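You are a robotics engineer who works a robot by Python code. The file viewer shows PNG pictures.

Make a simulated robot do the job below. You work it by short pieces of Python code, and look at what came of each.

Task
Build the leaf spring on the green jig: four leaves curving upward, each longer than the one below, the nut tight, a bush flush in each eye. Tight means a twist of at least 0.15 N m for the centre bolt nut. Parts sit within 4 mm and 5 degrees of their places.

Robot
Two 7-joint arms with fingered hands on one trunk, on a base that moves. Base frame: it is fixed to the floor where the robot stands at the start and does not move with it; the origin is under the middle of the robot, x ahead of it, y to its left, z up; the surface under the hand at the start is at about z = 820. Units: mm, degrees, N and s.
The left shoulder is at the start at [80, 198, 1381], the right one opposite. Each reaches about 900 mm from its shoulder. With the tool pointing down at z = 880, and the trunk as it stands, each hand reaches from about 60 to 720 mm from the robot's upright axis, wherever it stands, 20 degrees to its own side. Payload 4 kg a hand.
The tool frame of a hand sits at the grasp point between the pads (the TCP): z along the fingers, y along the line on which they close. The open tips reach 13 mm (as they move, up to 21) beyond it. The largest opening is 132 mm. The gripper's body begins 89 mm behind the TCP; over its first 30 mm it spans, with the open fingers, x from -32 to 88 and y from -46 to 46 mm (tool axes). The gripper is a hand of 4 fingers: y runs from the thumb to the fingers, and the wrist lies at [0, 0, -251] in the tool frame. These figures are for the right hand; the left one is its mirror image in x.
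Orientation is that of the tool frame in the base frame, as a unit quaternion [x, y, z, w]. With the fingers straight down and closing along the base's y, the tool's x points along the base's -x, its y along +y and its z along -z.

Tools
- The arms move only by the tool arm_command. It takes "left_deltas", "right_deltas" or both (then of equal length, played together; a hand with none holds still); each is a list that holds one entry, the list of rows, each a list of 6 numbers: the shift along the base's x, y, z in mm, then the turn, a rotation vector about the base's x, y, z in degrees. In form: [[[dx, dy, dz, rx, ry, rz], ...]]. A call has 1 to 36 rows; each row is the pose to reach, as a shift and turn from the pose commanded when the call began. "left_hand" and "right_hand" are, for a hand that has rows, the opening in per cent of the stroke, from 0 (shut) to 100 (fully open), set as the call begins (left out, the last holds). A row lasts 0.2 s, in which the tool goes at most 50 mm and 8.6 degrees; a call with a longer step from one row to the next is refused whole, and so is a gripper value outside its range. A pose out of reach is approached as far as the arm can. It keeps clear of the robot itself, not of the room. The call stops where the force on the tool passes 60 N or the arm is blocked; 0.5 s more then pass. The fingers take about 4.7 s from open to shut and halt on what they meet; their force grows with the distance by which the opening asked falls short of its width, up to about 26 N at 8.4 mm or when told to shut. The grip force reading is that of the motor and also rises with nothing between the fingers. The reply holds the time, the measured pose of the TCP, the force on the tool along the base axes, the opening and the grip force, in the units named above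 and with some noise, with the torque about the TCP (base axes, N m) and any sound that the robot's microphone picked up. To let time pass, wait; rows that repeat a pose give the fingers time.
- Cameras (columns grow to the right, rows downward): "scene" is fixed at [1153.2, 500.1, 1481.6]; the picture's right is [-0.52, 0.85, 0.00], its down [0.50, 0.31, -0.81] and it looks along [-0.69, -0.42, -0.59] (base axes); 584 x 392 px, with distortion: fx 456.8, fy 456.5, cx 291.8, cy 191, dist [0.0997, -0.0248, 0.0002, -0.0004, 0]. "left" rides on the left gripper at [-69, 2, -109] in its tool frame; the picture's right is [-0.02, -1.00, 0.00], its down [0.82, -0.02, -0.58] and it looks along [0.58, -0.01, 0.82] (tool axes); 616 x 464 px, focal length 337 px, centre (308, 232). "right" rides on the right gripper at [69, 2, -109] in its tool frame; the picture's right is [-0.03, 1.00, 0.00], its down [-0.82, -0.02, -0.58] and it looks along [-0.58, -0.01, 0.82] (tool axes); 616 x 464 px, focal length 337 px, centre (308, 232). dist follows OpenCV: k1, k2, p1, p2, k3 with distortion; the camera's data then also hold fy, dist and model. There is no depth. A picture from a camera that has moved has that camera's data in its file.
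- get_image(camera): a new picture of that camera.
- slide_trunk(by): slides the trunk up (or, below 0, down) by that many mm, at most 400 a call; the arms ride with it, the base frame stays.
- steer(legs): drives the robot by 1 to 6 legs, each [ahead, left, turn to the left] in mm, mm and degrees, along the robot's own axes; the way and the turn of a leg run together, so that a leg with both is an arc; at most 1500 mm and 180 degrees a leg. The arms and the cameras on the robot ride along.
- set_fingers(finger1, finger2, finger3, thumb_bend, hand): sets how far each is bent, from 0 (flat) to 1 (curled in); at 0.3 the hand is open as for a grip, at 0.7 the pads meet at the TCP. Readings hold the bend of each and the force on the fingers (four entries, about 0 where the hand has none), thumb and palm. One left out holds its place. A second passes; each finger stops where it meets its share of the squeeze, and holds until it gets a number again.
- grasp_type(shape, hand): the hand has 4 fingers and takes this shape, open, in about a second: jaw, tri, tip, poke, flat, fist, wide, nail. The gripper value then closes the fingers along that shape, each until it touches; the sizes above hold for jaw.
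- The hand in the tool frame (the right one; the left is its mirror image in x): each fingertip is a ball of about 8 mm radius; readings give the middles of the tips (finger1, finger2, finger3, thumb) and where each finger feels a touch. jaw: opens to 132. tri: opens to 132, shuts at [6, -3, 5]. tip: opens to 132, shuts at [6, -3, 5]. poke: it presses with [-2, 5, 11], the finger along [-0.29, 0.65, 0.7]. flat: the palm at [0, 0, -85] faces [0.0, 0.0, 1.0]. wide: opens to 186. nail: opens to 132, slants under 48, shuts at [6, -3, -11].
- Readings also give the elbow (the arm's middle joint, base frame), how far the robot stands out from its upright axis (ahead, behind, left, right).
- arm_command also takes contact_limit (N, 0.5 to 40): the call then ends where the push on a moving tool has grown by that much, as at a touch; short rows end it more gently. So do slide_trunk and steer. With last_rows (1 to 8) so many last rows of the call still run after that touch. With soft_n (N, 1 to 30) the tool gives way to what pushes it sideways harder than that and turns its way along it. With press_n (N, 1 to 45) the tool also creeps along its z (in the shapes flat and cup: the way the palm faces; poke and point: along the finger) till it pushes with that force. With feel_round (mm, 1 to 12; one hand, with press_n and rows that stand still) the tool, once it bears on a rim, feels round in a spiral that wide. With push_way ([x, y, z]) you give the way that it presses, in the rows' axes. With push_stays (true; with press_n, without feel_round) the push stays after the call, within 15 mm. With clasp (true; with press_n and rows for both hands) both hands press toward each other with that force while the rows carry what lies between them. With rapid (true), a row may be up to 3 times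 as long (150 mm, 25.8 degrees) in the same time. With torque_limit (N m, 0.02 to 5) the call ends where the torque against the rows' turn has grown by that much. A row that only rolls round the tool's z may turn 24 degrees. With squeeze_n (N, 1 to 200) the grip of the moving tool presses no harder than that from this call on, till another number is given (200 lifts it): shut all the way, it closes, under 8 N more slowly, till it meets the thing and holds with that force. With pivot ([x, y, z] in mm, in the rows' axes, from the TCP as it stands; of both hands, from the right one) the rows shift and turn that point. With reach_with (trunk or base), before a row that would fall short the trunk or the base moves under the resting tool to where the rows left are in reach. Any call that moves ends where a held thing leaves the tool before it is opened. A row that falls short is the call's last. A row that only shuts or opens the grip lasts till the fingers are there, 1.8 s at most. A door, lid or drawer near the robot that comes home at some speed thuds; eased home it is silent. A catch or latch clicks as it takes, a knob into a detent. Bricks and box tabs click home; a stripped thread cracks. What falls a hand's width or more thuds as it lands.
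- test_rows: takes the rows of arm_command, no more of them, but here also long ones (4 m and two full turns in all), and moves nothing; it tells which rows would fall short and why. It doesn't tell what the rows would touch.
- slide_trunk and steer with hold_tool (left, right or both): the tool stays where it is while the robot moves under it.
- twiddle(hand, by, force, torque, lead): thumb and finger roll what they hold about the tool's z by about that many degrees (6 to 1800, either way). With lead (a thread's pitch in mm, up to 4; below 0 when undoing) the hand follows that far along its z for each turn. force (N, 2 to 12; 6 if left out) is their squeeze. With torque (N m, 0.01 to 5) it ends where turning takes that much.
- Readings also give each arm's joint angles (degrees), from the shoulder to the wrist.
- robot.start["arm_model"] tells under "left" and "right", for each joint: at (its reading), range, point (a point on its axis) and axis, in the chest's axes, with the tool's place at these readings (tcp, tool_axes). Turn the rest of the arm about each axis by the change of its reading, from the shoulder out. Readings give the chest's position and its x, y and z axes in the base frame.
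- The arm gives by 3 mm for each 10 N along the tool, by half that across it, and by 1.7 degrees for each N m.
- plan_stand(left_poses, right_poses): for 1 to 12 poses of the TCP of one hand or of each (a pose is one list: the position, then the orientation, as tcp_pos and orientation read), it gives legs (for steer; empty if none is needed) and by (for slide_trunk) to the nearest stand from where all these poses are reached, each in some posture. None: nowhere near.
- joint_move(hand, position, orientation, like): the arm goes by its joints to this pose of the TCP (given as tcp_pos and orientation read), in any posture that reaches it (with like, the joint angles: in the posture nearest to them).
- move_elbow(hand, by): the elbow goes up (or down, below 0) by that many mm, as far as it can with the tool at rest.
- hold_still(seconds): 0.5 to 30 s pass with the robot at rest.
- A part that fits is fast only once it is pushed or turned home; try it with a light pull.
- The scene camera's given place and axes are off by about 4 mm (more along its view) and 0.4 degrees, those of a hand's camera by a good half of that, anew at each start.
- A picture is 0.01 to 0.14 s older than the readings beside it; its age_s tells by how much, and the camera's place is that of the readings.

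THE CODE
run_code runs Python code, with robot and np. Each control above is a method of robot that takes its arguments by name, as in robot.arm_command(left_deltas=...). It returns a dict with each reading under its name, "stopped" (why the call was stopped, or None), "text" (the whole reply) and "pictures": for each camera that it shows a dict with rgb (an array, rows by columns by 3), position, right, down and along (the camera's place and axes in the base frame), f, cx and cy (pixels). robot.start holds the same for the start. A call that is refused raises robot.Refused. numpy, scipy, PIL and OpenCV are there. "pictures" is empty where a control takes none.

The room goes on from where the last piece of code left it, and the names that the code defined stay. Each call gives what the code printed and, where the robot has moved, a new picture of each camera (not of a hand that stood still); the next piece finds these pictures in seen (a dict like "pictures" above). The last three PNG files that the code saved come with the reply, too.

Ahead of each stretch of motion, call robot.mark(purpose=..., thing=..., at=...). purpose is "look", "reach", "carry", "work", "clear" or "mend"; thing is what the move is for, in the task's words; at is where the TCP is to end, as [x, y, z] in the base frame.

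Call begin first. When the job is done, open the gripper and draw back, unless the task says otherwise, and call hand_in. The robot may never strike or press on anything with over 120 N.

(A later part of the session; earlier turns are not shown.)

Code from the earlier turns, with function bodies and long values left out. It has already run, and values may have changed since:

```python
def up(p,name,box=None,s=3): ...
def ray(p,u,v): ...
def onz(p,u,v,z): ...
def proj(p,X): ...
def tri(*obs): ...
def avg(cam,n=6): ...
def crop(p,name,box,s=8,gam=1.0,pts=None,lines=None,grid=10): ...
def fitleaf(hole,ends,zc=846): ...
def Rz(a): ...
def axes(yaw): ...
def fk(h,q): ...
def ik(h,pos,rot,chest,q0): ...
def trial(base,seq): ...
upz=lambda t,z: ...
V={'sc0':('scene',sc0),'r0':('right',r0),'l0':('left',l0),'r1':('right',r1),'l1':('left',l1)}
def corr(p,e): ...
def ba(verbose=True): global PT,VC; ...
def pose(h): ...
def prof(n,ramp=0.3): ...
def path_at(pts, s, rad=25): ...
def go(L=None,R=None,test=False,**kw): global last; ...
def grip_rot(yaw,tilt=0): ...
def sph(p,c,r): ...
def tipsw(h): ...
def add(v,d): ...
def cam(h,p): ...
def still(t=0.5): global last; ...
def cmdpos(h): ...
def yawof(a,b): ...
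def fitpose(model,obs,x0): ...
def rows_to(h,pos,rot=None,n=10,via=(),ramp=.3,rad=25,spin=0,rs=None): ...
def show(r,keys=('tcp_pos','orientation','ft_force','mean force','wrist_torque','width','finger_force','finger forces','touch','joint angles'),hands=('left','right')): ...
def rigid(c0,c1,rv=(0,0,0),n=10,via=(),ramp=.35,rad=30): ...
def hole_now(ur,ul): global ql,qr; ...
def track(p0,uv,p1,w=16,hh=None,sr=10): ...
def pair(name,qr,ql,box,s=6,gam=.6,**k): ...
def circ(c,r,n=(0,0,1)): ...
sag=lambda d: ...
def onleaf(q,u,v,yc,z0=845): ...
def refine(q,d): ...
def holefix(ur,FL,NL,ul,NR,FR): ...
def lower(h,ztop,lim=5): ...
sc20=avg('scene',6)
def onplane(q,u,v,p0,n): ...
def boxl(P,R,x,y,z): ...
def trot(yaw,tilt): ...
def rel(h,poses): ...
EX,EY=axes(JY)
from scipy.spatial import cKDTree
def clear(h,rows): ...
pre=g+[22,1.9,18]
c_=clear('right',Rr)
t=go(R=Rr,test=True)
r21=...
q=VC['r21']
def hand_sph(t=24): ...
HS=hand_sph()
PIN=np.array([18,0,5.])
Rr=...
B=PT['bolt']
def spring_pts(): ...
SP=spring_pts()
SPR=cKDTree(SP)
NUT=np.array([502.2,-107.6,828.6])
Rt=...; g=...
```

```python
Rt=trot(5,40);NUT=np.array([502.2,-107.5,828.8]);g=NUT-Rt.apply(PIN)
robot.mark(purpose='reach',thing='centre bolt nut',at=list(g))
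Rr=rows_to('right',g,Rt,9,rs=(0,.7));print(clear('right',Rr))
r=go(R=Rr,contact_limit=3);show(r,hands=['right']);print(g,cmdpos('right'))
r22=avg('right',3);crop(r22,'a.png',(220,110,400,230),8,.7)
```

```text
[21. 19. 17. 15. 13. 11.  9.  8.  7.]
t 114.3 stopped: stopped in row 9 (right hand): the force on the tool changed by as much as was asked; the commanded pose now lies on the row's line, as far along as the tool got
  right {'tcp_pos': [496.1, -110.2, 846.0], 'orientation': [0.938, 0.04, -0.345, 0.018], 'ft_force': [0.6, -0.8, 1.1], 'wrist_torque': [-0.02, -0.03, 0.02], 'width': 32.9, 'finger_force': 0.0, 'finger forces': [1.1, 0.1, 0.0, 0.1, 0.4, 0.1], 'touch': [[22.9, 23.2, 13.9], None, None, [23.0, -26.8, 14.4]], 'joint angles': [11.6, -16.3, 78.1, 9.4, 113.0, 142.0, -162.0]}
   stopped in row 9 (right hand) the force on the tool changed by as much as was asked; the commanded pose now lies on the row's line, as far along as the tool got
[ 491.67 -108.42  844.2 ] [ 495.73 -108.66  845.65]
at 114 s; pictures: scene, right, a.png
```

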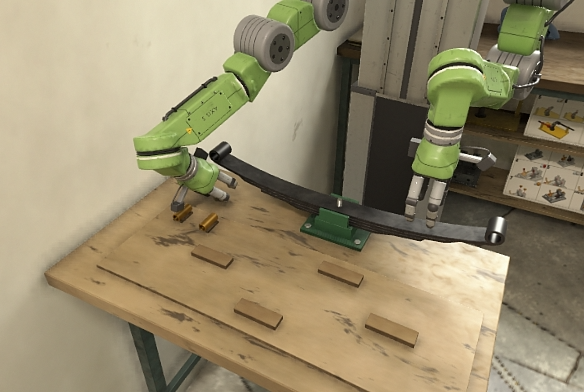

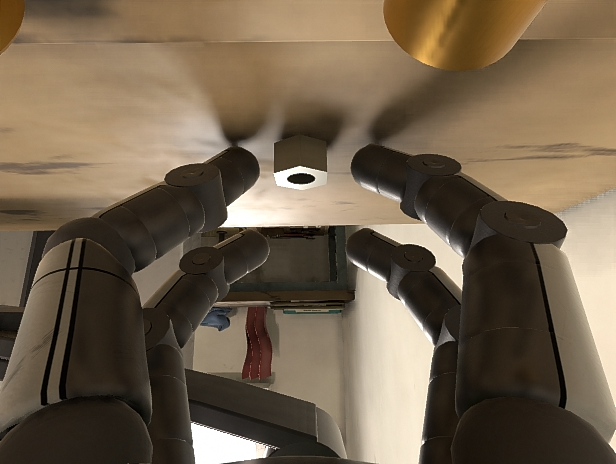

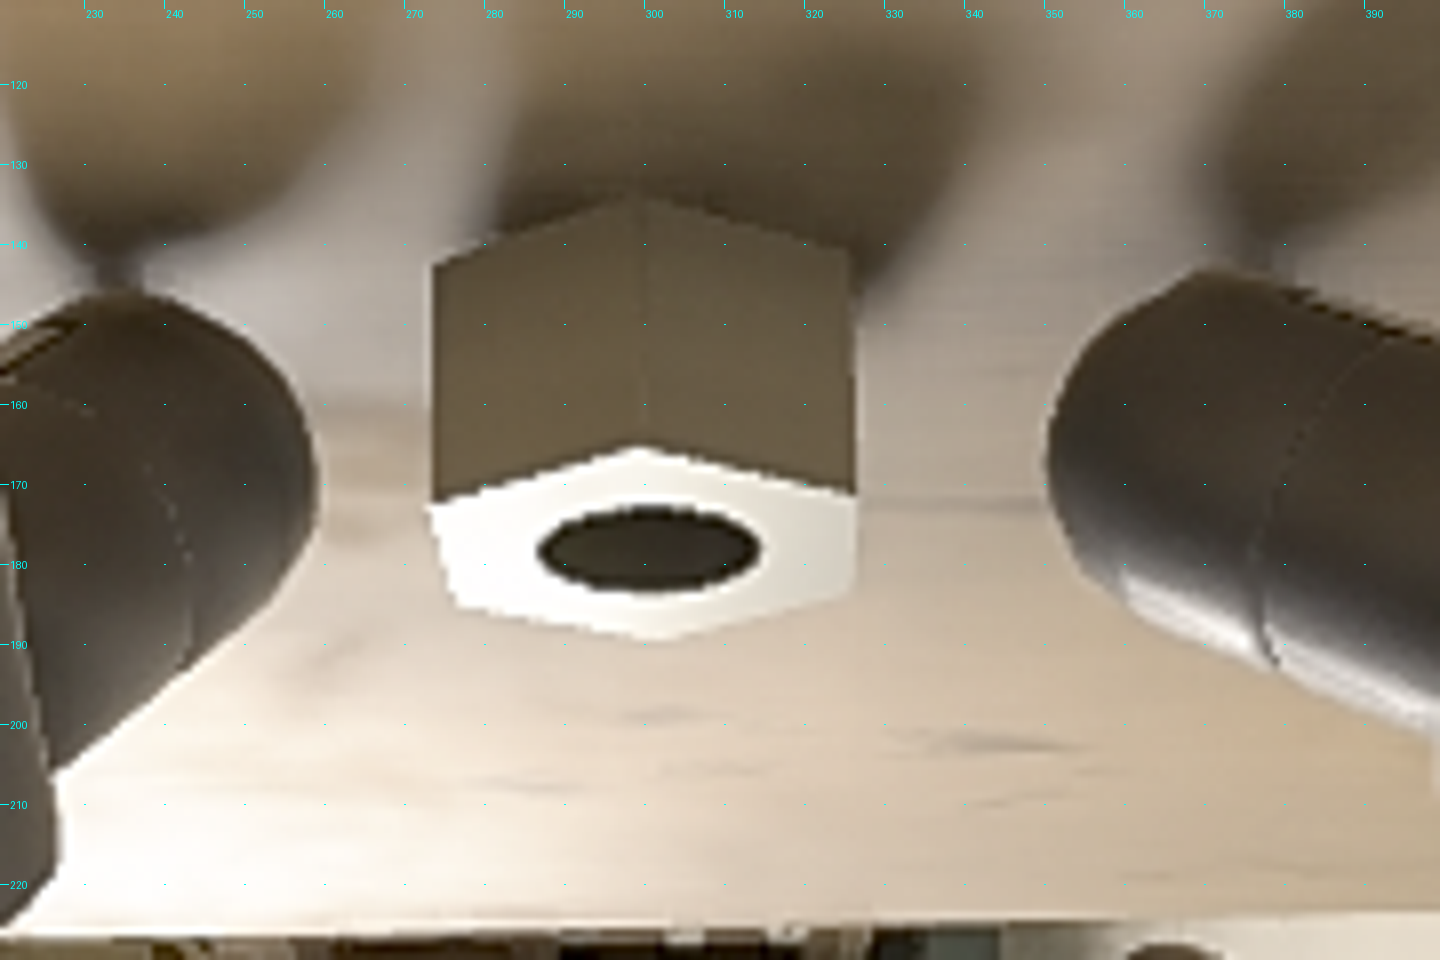

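```python
d=np.r_[-5.3*EX+1.3*EY+[0,0,0.1],0,0,0]
r=go(R=np.outer([.35,.75,1],d),right_hand=21);show(r,hands=['right'])
def intool(p,u,v,depth,h='right'):
    q=cam(h,p);o,d=ray(q,u,v);X=o+d*depth/(d@q['along']);P_,R_=pose(h);return R_.inv().apply(X-P_)
r23=avg('right',3);crop(r23,'a.png',(220,110,400,230),8,.7)
if max(r['right_finger forces'])<4:
    r=go(R=[[0]*6]*2,right_hand=10.5,squeeze_n=5);show(r,hands=['right']);print(r['right_fingertips'])
    r24=avg('right',3);crop(r24,'b.png',(220,110,400,230),8,.7)
```

```text
t 115.2 stopped: stopped in row 3 (right hand): the held thing left the tool; the commanded pose is now the measured one
  right {'tcp_pos': [491.4, -108.4, 845.6], 'orientation': [0.938, 0.04, -0.344, 0.017], 'ft_force': [-0.4, 0.0, 2.8], 'wrist_torque': [0.01, -0.02, -0.03], 'width': 27.3, 'finger_force': 0.1, 'finger forces': [0.9, 0.1, 0.1, 0.0, 1.1, 0.1], 'touch': [[23.5, 19.2, 14.4], None, None, [23.0, -22.8, 13.7]], 'joint angles': [11.7, -18.1, 79.3, 10.0, 113.1, 141.8, -162.0]}
   stopped in row 3 (right hand) the held thing left the tool; the commanded pose is now the measured one
t 116.5 stopped: None
  right {'tcp_pos': [491.6, -108.8, 846.0], 'orientation': [0.938, 0.04, -0.344, 0.017], 'ft_force': [0.3, 0.1, 1.2], 'mean force': [-0.01, -0.58, 2.01], 'wrist_torque': [-0.01, -0.03, -0.02], 'width': 15.4, 'finger_force': 3.1, 'finger forces': [4.4, 0.1, 0.1, 0.0, 2.7, 0.0], 'touch': [[19.3, 12.2, 9.5], None, None, [17.9, -9.2, 4.9]], 'joint angles': [11.7, -17.9, 79.3, 9.8, 113.0, 141.9, -162.0]}
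[[17.7, 16.0, 4.8], [-18.1, 11.0, 2.7], [-18.0, -9.8, 3.0], [18.4, -15.1, 4.8]]
at 116 s; pictures: scene, right, a.png, b.png
```

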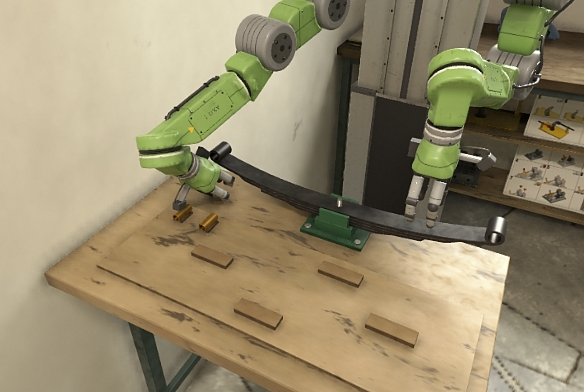

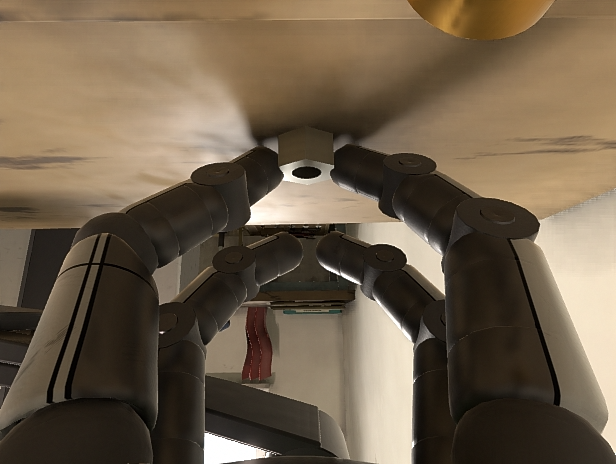

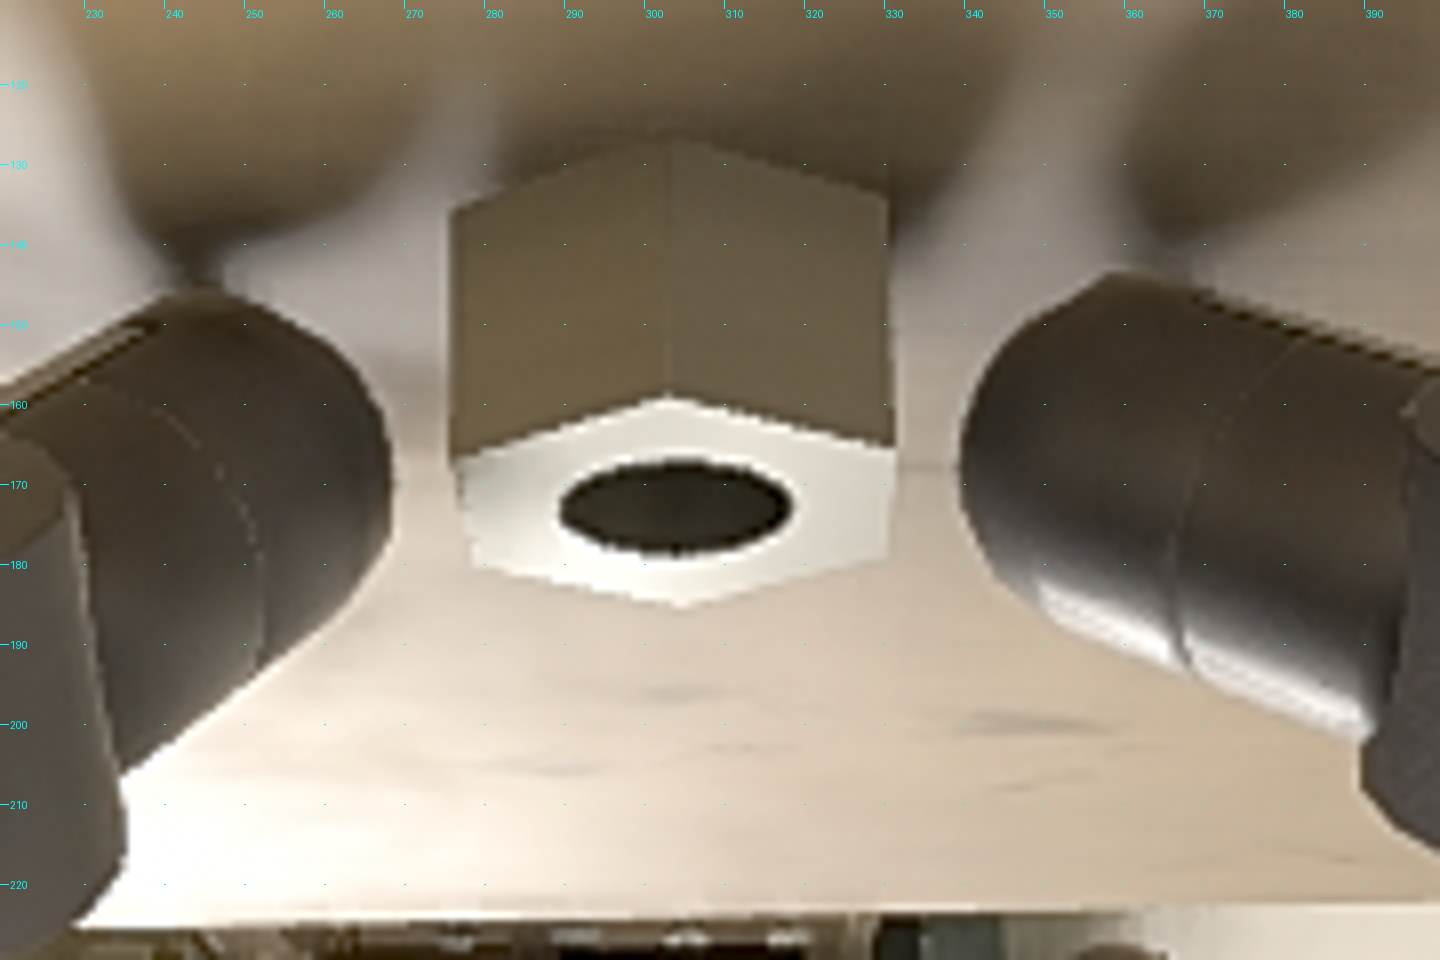

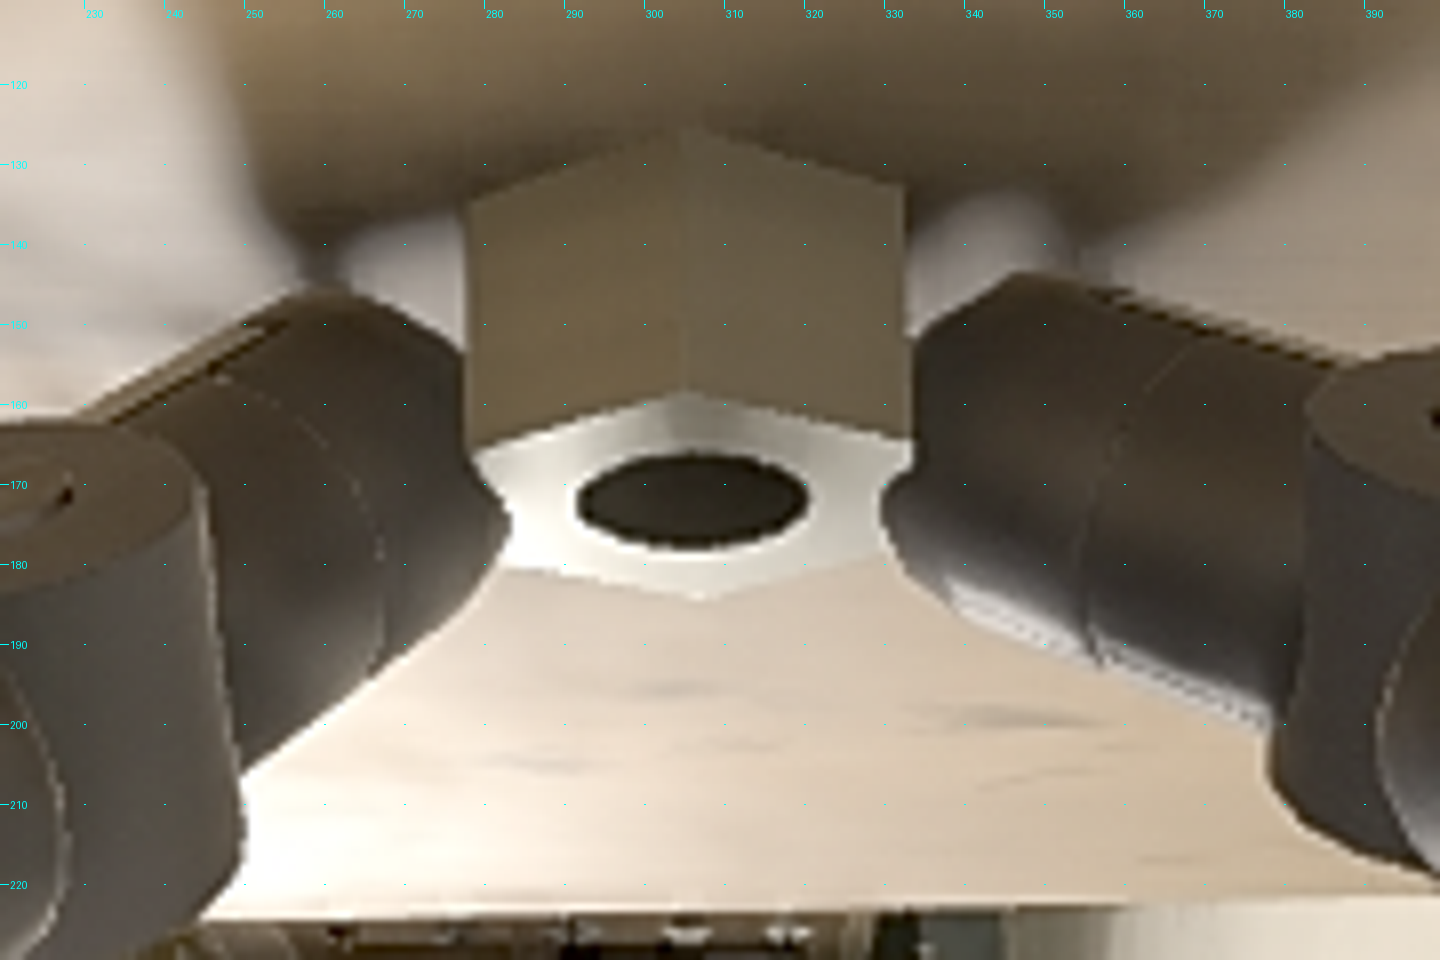

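```python
robot.mark(purpose='carry',thing='centre bolt nut',at=[575,40,853])
p=cmdpos('right');Rr=rows_to('right',p+24*EX+[0,0,13],None,6,ramp=.5);print(clear('right',Rr))
r=go(R=Rr);show(r,hands=['right'])
r25=avg('right',3);tk=track(r24,(306,160),r25,w=26,hh=22);print(tk);crop(r25,'a.png',(220,110,400,230),6,.7)
if r['stopped'] is None and r['right_finger forces'][0]>1.2 and abs(tk[0][1]-160)<2.5:
    g=np.array([575,40,p[2]+7+3.5])
    Rr=rows_to('right',g,None,13,via=[[535,-75,p[2]+28],[550,15,p[2]+28]],rad=40);print(clear('right',Rr))
    if go(R=Rr,test=True).startswith('every'):
        r=go(R=Rr);show(r,hands=['right'])
        r26=avg('right',3);crop(r26,'b.png',(220,90,400,230),6,.7)
```

```text
[ 6.  7. 10. 13. 15. 16.]
t 118.2 stopped: None
  right {'tcp_pos': [514.3, -108.1, 858.8], 'orientation': [0.937, 0.039, -0.345, 0.017], 'ft_force': [-0.5, 0.3, -0.5], 'wrist_torque': [0.02, 0.0, 0.01], 'width': 13.5, 'finger_force': 2.0, 'finger forces': [2.8, 0.0, 0.1, 0.1, 2.8, 0.0], 'touch': [[17.8, 10.0, 5.8], None, None, [18.2, -8.8, 5.4]], 'joint angles': [10.8, -12.4, 77.3, 8.3, 109.8, 146.6, -165.2]}
((np.float64(306.8085216283798), np.float64(159.36565536260605)), np.float32(0.9498752))
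[16. 17. 18. 20. 21. 24. 28. 34. 42. 51. 58. 63. 64.]
t 121.3 stopped: None
  right {'tcp_pos': [575.7, 39.9, 855.8], 'orientation': [0.937, 0.039, -0.345, 0.017], 'ft_force': [0.1, -0.4, 0.0], 'wrist_torque': [-0.02, -0.03, 0.03], 'width': 13.4, 'finger_force': 1.3, 'finger forces': [2.6, 0.1, 0.0, 0.0, 2.6, 0.0], 'touch': [[18.6, 10.4, 5.0], None, None, [17.3, -9.8, 5.3]], 'joint angles': [-8.6, 6.9, 56.3, 11.4, 117.7, 153.3, -150.7]}
at 121 s; pictures: scene, right, a.png, b.png
```

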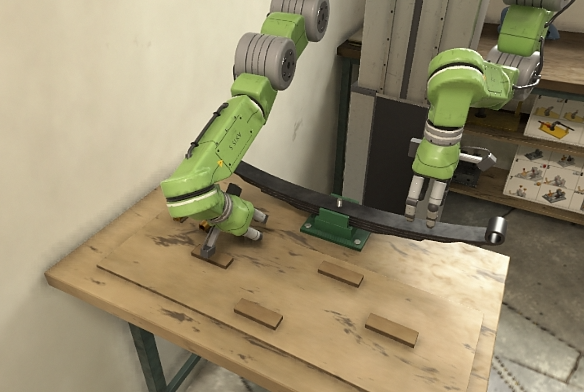

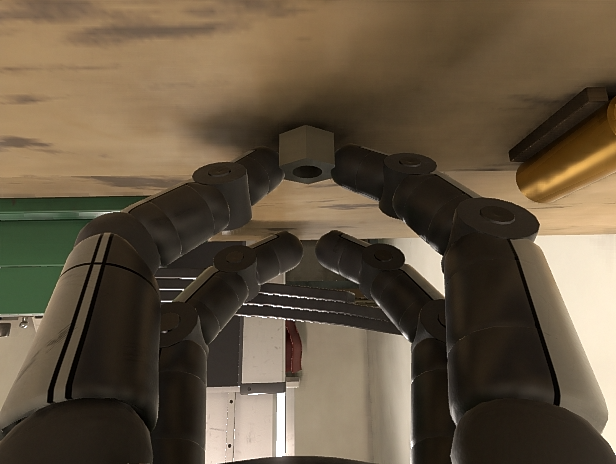

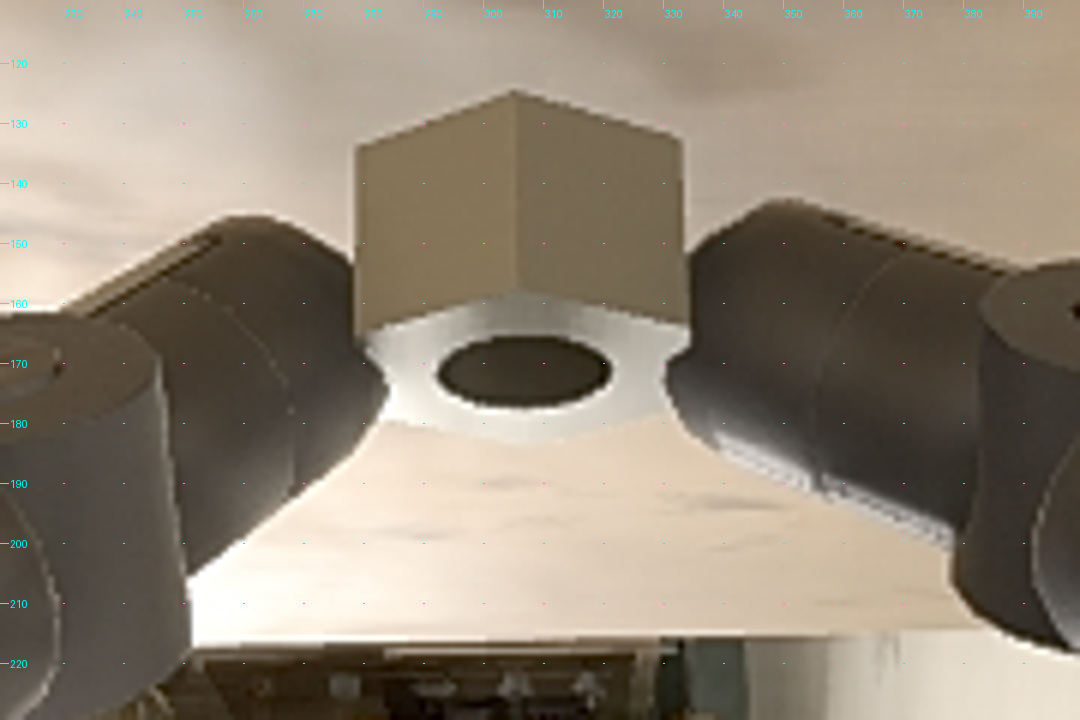

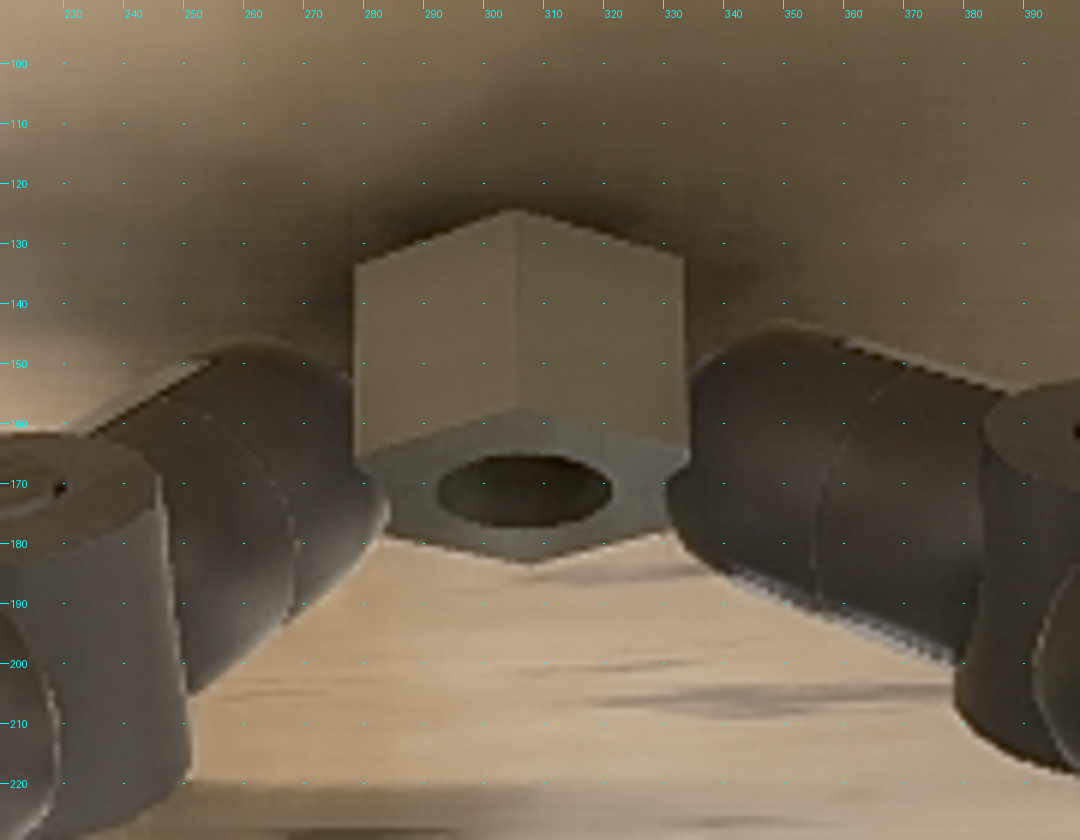

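```python
r=go(R=np.outer([1.2,2.2,3,3.7,4.4,5],[0,0,-1,0,0,0]),contact_limit=2);show(r,hands=['right']);print(cmdpos('right'))
P_,R_=pose('right');NUT=cmdpos('right')+R_.apply(PIN);print(NUT)
robot.mark(purpose='reach',thing='centre bolt nut',at=[568,39,838])
r=go(R=[[0,0,0,0,0,0],[0,0,1.5,0,0,0],[0,0,6,0,0,0],[0,0,9,0,0,0]],right_hand=26);show(r,hands=['right'])
r27=avg('right',3);crop(r27,'a.png',(220,70,400,210),6,.7)
if r['right_tcp_pos'][2]>P_[2]+5:
    last=robot.grasp_type(shape='nail',hand='right');print(last['right_fingertips'],last['right_width'],last['right_bend'])
    Ru=trot(5,0);g=np.r_[NUT[:2],0]-Ru.apply([18,0,0]);g[2]=850
    Rr=rows_to('right',g,Ru,17);print(clear('right',Rr))
    r=go(R=Rr,right_hand=22);show(r,hands=['right']);print(r['right_fingertips'])
    r28=avg('right',3);crop(r28,'b.png',(200,90,420,290),6,.7)
```

```text
t 122.7 stopped: stopped in row 5 (right hand): the force on the tool changed by as much as was asked; the commanded pose now lies on the row's line, as far along as the tool got
  right {'tcp_pos': [575.6, 39.6, 854.4], 'orientation': [0.937, 0.039, -0.345, 0.017], 'ft_force': [-0.5, 0.9, 1.6], 'wrist_torque': [0.02, 0.05, 0.0], 'width': 13.5, 'finger_force': 2.5, 'finger forces': [4.2, 0.1, 0.1, 0.0, 3.7, 0.0], 'touch': [[19.9, 11.4, 7.9], None, None, [19.1, -10.2, 5.9]], 'joint angles': [-8.5, 7.4, 55.0, 12.0, 118.2, 152.7, -150.3]}
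   stopped in row 5 (right hand) the force on the tool changed by as much as was asked; the commanded pose now lies on the row's line, as far along as the tool got
[574.73  39.7  853.51]
[585.15  40.52 838.03]
t 124.8 stopped: None
  right {'tcp_pos': [574.7, 39.8, 862.0], 'orientation': [0.937, 0.039, -0.345, 0.017], 'ft_force': [-0.4, 0.7, -0.5], 'wrist_torque': [-0.01, 0.02, 0.0], 'width': 34.0, 'finger_force': 0.0, 'finger forces': [0.0, 0.0, 0.0, 0.1, 0.1, 0.0], 'joint angles': [-8.4, 6.4, 58.3, 10.2, 117.0, 154.0, -151.5]}
[[17.7, 69.6, 6.0], [-17.9, 70.5, 5.8], [-18.2, -72.0, 6.7], [19.2, -72.3, 5.9]] 122.3 [0.32, 0.32, 0.31, 0.33]
[64. 64. 63. 63. 62. 61. 60. 60. 60. 59. 58. 57. 56. 55. 54. 54. 53.]
t 129.5 stopped: None
  right {'tcp_pos': [566.3, 39.9, 849.1], 'orientation': [0.999, 0.044, 0.0, 0.0], 'ft_force': [0.6, 0.1, -1.0], 'wrist_torque': [0.03, 0.0, -0.03], 'width': 29.7, 'finger_force': 0.0, 'finger forces': [0.1, 0.0, 0.1, 0.0, 0.0, 0.0], 'joint angles': [-10.2, -40.1, 64.3, 71.1, 140.9, 117.0, -124.0]}
[[17.7, 23.2, -10.5], [-17.9, 23.5, -10.6], [-18.4, -22.1, -11.2], [19.3, -22.9, -10.7]]
at 129 s; pictures: scene, right, a.png, b.png
```

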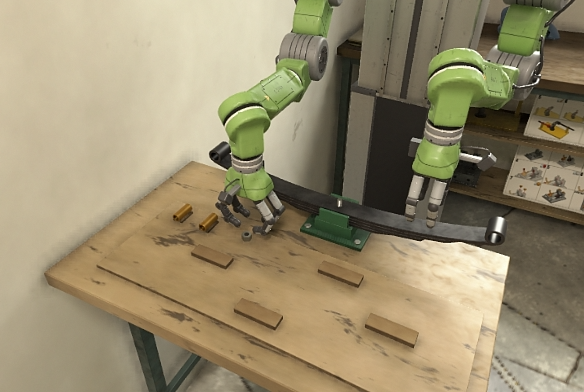

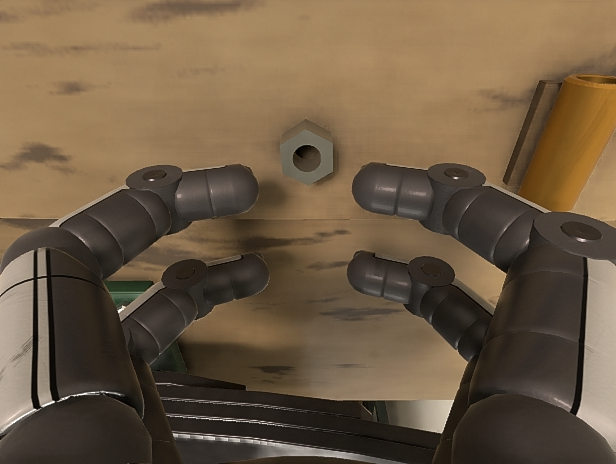

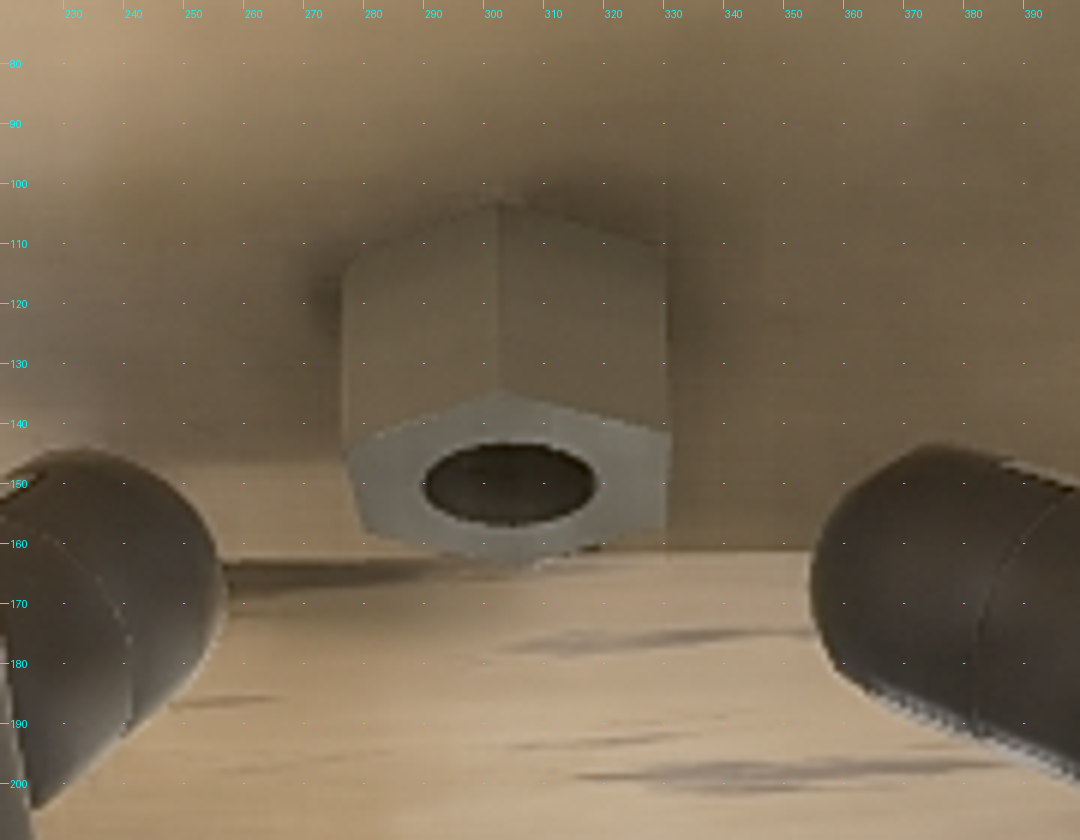

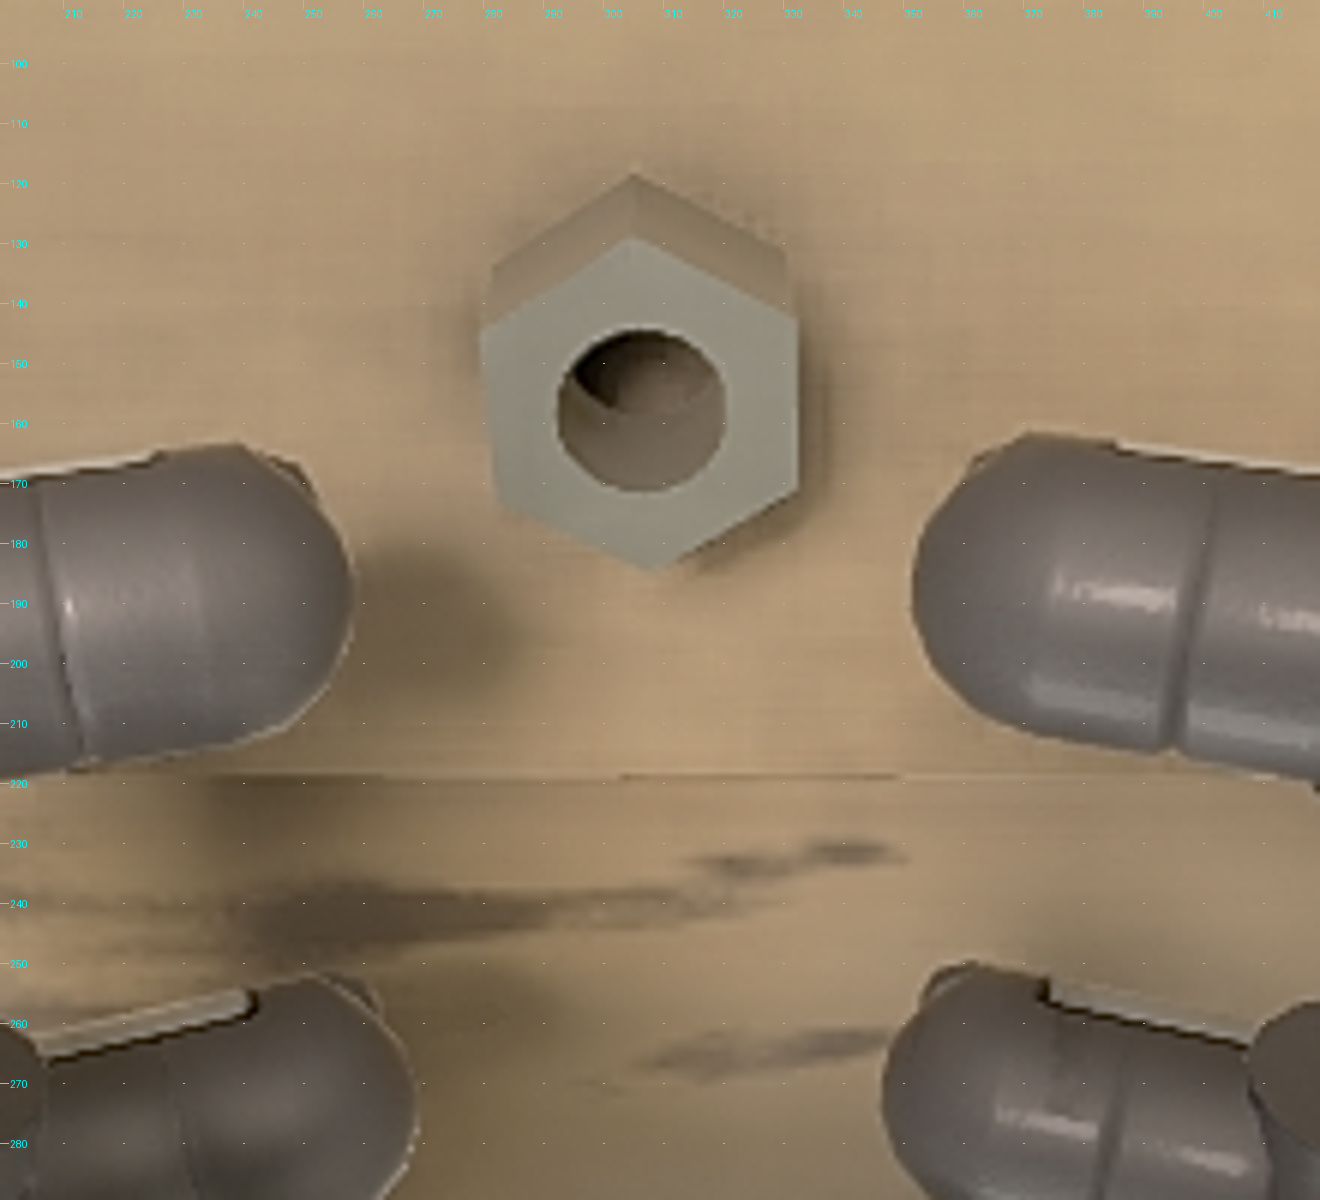

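```python
X,e=tri((cam('right',r27),304.3,150.2),(cam('right',r28),306.4,158));print(X,e)
def toolcam(p,h='right'):
    q=cam(h,p);P_,R_=pose(h);o=dict(q);o['position']=R_.inv().apply(q['position']-P_)
    for k in('right','down','along'):o[k]=R_.inv().apply(q[k])
    return o
TC=toolcam(r28);print(TC['position'])
HEX={i:[10.97*np.cos(np.radians(60*i)),10.97*np.sin(np.radians(60*i)),0] for i in range(6)};HEX.update({10+i:HEX[i][:2]+[12] for i in range(6)});HEX['c']=[0,0,0]
print(fitpose(HEX,[(TC,{0:(304.7,128.8),1:(332.5,143),2:(332.6,170.8),3:(307.6,184.7),4:(282,172.5),5:(279.3,145),'c':(306.4,158),10:(305,118.3),11:(330.3,132),15:(281.3,134)})],[18,0,10,0,0,0]))
nt=onz(TC,306.4,158,pose('right')[0][2]-839.8);print(nt)
d=pose('right')[1].apply([nt[0]-18.3,nt[1]-0.2,0]);print(d)
z0=cmdpos('right')[2];zs=np.array([847,842,837,832.5,829.5,828,827,826,825,824])
rows=np.zeros((len(zs),6));rows[:,:2]=d[:2];rows[:,2]=zs-z0
r=go(R=rows,contact_limit=2.5);show(r,hands=['right']);print(cmdpos('right'))
r29=avg('right',3);crop(r29,'a.png',(220,120,400,260),7,.7)
```

```text
[585.56  39.81 840.23] [0.44, 0.44]
[  68.66    3.33 -108.97]
(array([19.27,  1.35,  8.46,  0.35, -0.16, -1.13]), np.float64(0.41527262364644457))
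[19.    1.33  9.3 ]
[ 0.8  -1.07  0.  ]
t 132.1 stopped: stopped in row 10 (right hand): the force on the tool changed by as much as was asked; the commanded pose now lies on the row's line, as far along as the tool got
  right {'tcp_pos': [567.9, 37.6, 825.1], 'orientation': [0.999, 0.044, 0.0, 0.0], 'ft_force': [-0.4, -0.4, 1.0], 'wrist_torque': [0.0, 0.03, 0.0], 'width': 29.7, 'finger_force': 0.0, 'finger forces': [0.0, 0.9, 0.4, 0.1, 0.1, 0.0], 'touch': [None, [-14.7, 18.3, -2.8], None, None], 'joint angles': [-10.1, -37.5, 60.2, 69.3, 143.4, 112.3, -121.6]}
   stopped in row 10 (right hand) the force on the tool changed by as much as was asked; the commanded pose now lies on the row's line, as far along as the tool got
[567.89  38.   825.57]
at 132 s; pictures: scene, right, a.png
```

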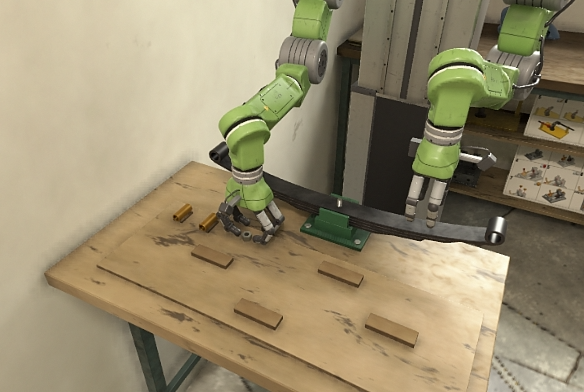

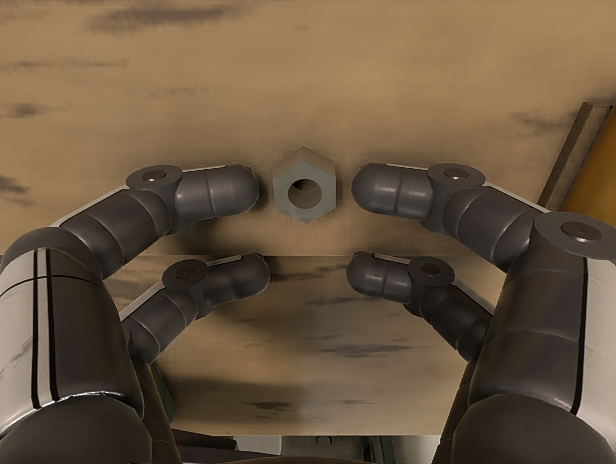

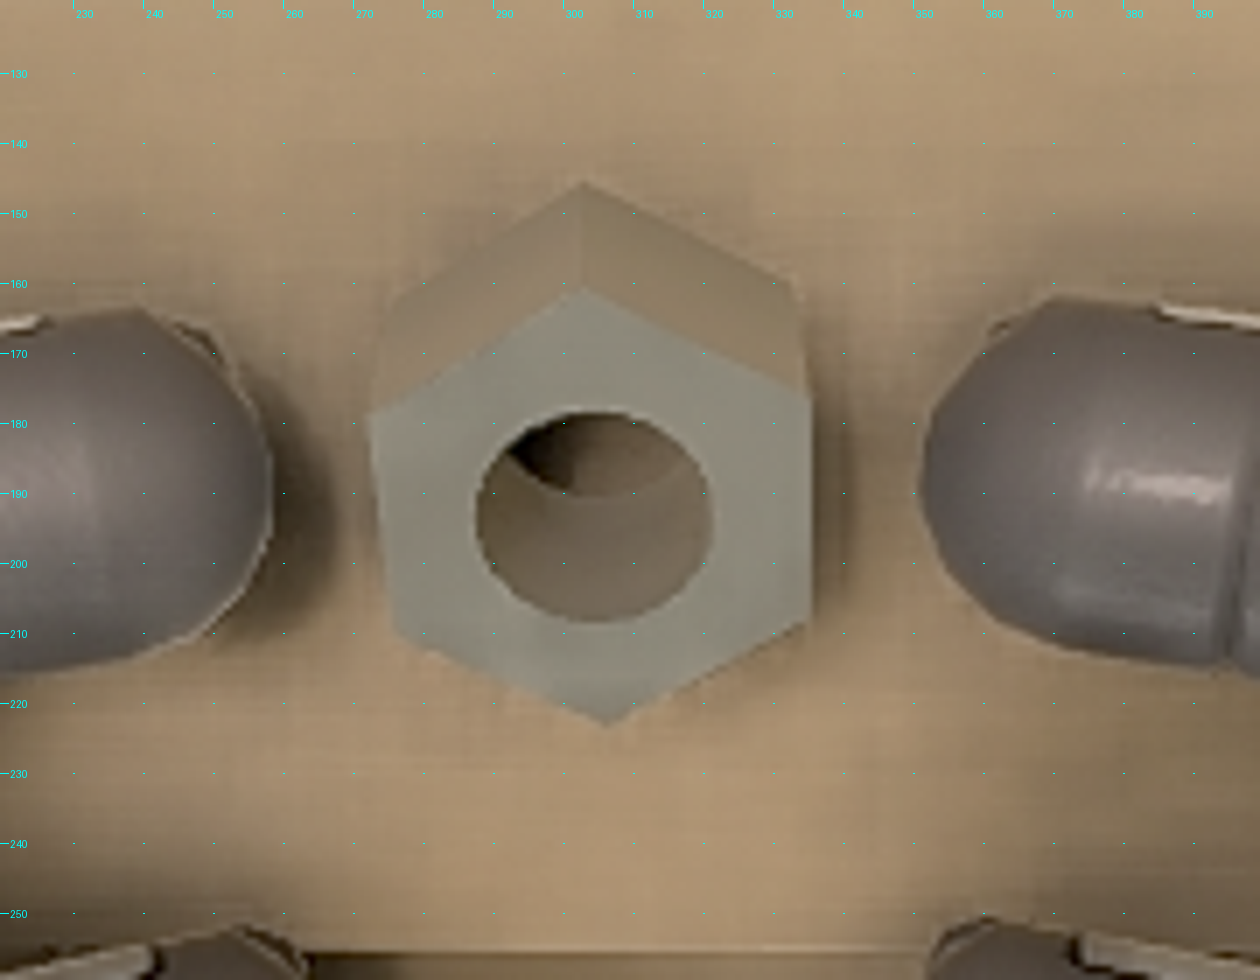

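```python
r=go(R=[[0,0,.2,0,0,0]]*2,right_hand=6,squeeze_n=8);show(r,hands=['right']);print(r['right_fingertips'])
r30=avg('right',3);crop(r30,'a.png',(240,130,380,240),9,.7)
```

```text
t 133.5 stopped: None
  right {'tcp_pos': [567.0, 38.4, 825.2], 'orientation': [0.999, 0.044, 0.0, 0.0], 'ft_force': [-0.2, 0.7, 0.1], 'wrist_torque': [0.0, 0.02, 0.01], 'width': 11.2, 'finger_force': 7.8, 'finger forces': [7.7, 0.0, 0.1, 0.1, 8.0, 0.0], 'touch': [[17.9, 8.6, -11.1], None, None, [19.3, -9.9, -10.6]], 'joint angles': [-10.0, -37.7, 60.3, 69.5, 143.4, 112.4, -121.7]}
[[18.3, 15.2, -11.0], [-17.7, 7.2, -15.0], [-17.4, -6.9, -14.8], [18.7, -14.8, -10.6]]
at 133 s; pictures: scene, right, a.png
```

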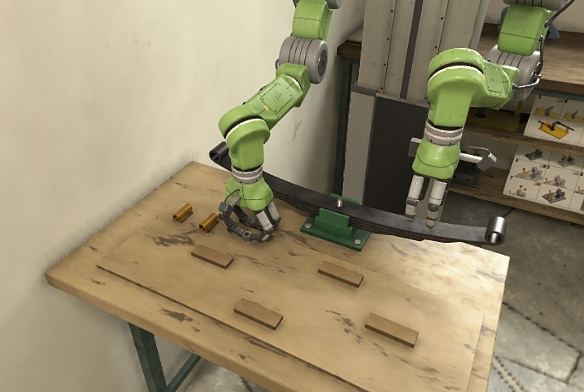

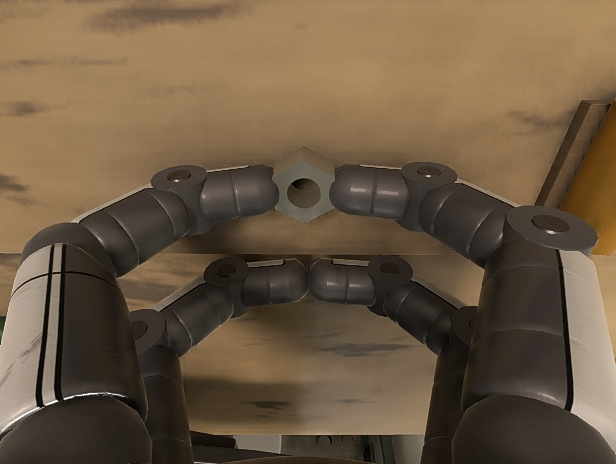

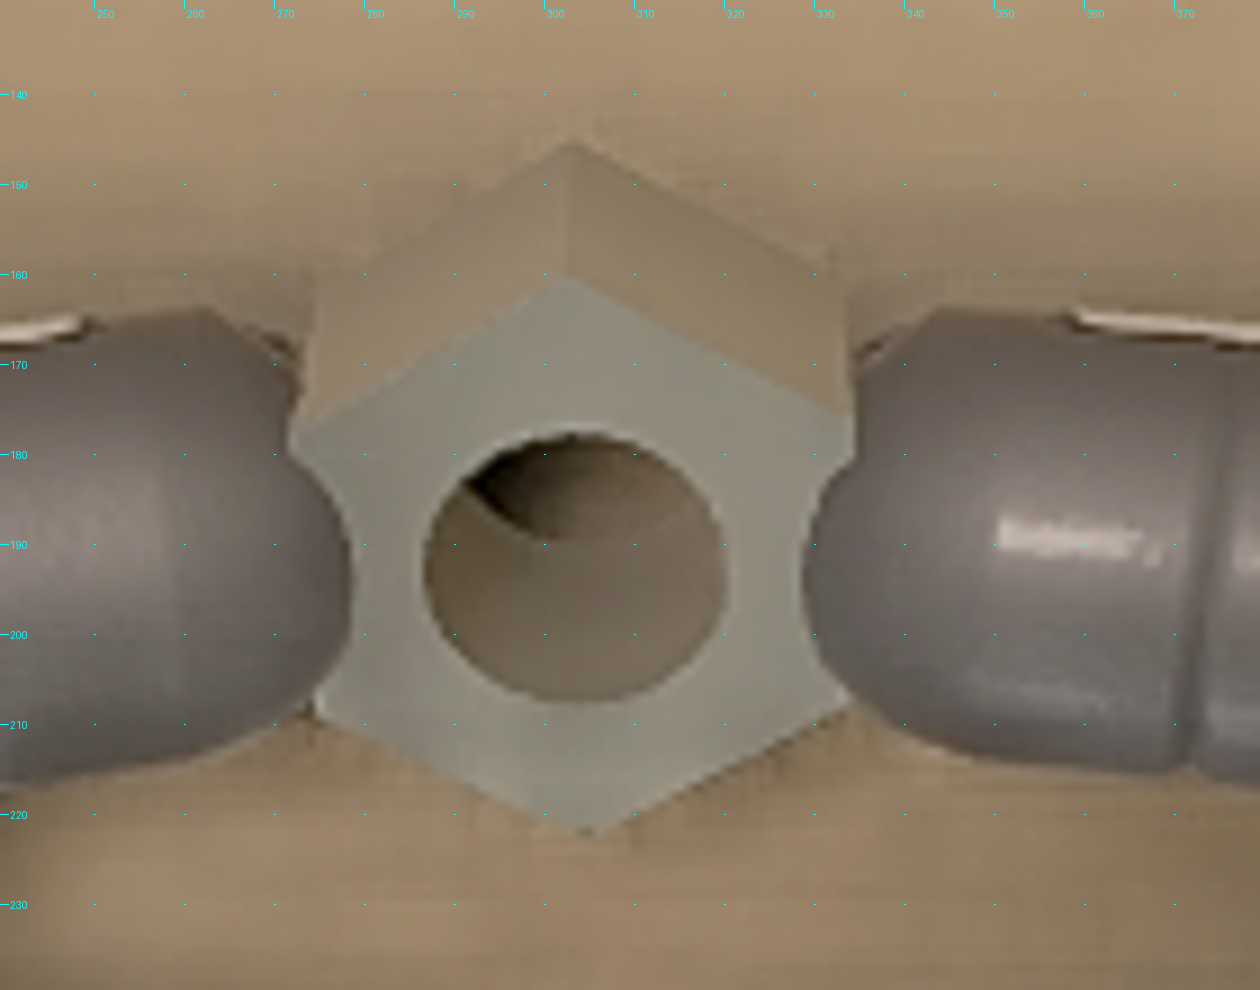

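```python
x,e=fitpose(HEX,[(TC,{0:(302.3,160.3),1:(334.8,176.5),2:(334.8,207.7),3:(305,222.3),4:(274.5,209),5:(271.5,178.3),'c':(303.4,193.2),10:(303,145.2),11:(332.3,159.7)})],[18,0,-14,0,0,0]);print(x,e)
NT=np.array([x[0],x[1],0]);Y0=65
Rb=trot(Y0,0);g=np.r_[B[:2],906.5]-Rb.apply(NT);p=cmdpos('right')
Rr=rows_to('right',g,Rb,20,via=[np.r_[p[:2],922],g+[12,-14,14]],rad=40,rs=(.12,.9));print(clear('right',Rr))
t=go(R=Rr,test=True);print(t)
ext=list(Rr[-1:])+[np.r_[np.r_[B[:2],890]-trot(Y0-a,0).apply(NT)-p,0,0,Y0-5-a] for a in range(30,331,30)];print(go(R=ext,test=True))
if t.startswith('every'):
    robot.mark(purpose='carry',thing='centre bolt nut',at=list(g-[0,0,8]))
    r=go(R=Rr);show(r,hands=['right']);print([ (k,r[k]) for k in r if 'allow' in k])
    r31=avg('right',3);l31=avg('left',3);crop(r31,'a.png',(240,110,380,240),8,.7);crop(l31,'b.png',(240,320,380,440),8,.7)
```

```text
[ 18.29   0.66 -16.6   -0.02   0.76  -0.55] 0.6097229556414163
[45. 48. 54. 54. 52. 49. 47. 43. 35. 26. 21. 19. 20. 19. 19. 16. 13.  9.  6.  5.]
every row is in reach
right fingertips at the last pose, as now bent (base frame): [[464.0, 179.0, 917.0], [441.0, 150.0, 921.0], [429.0, 156.0, 921.0], [437.0, 193.0, 917.0]]
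every row is in reach
right fingertips at the last pose, as now bent (base frame): [[465.0, 186.0, 901.0], [461.0, 150.0, 905.0], [447.0, 149.0, 905.0], [435.0, 185.0, 901.0]]
t 137.6 stopped: None
  right {'tcp_pos': [443.1, 168.5, 905.8], 'orientation': [0.843, 0.537, 0.001, -0.001], 'ft_force': [1.2, 0.0, -0.6], 'wrist_torque': [0.0, 0.0, -0.02], 'width': 10.9, 'finger_force': 8.6, 'finger forces': [7.8, 0.1, 0.1, 0.0, 7.8, 0.1], 'touch': [[18.7, 8.1, -10.5], None, None, [19.5, -10.1, -11.2]], 'joint angles': [-46.5, -56.9, 74.7, 83.7, 135.4, 126.4, -153.1]}
[("right joints allow a turn about the tool's z of", [350.0, -20.0])]
at 138 s; pictures: scene, right, a.png, b.png
```

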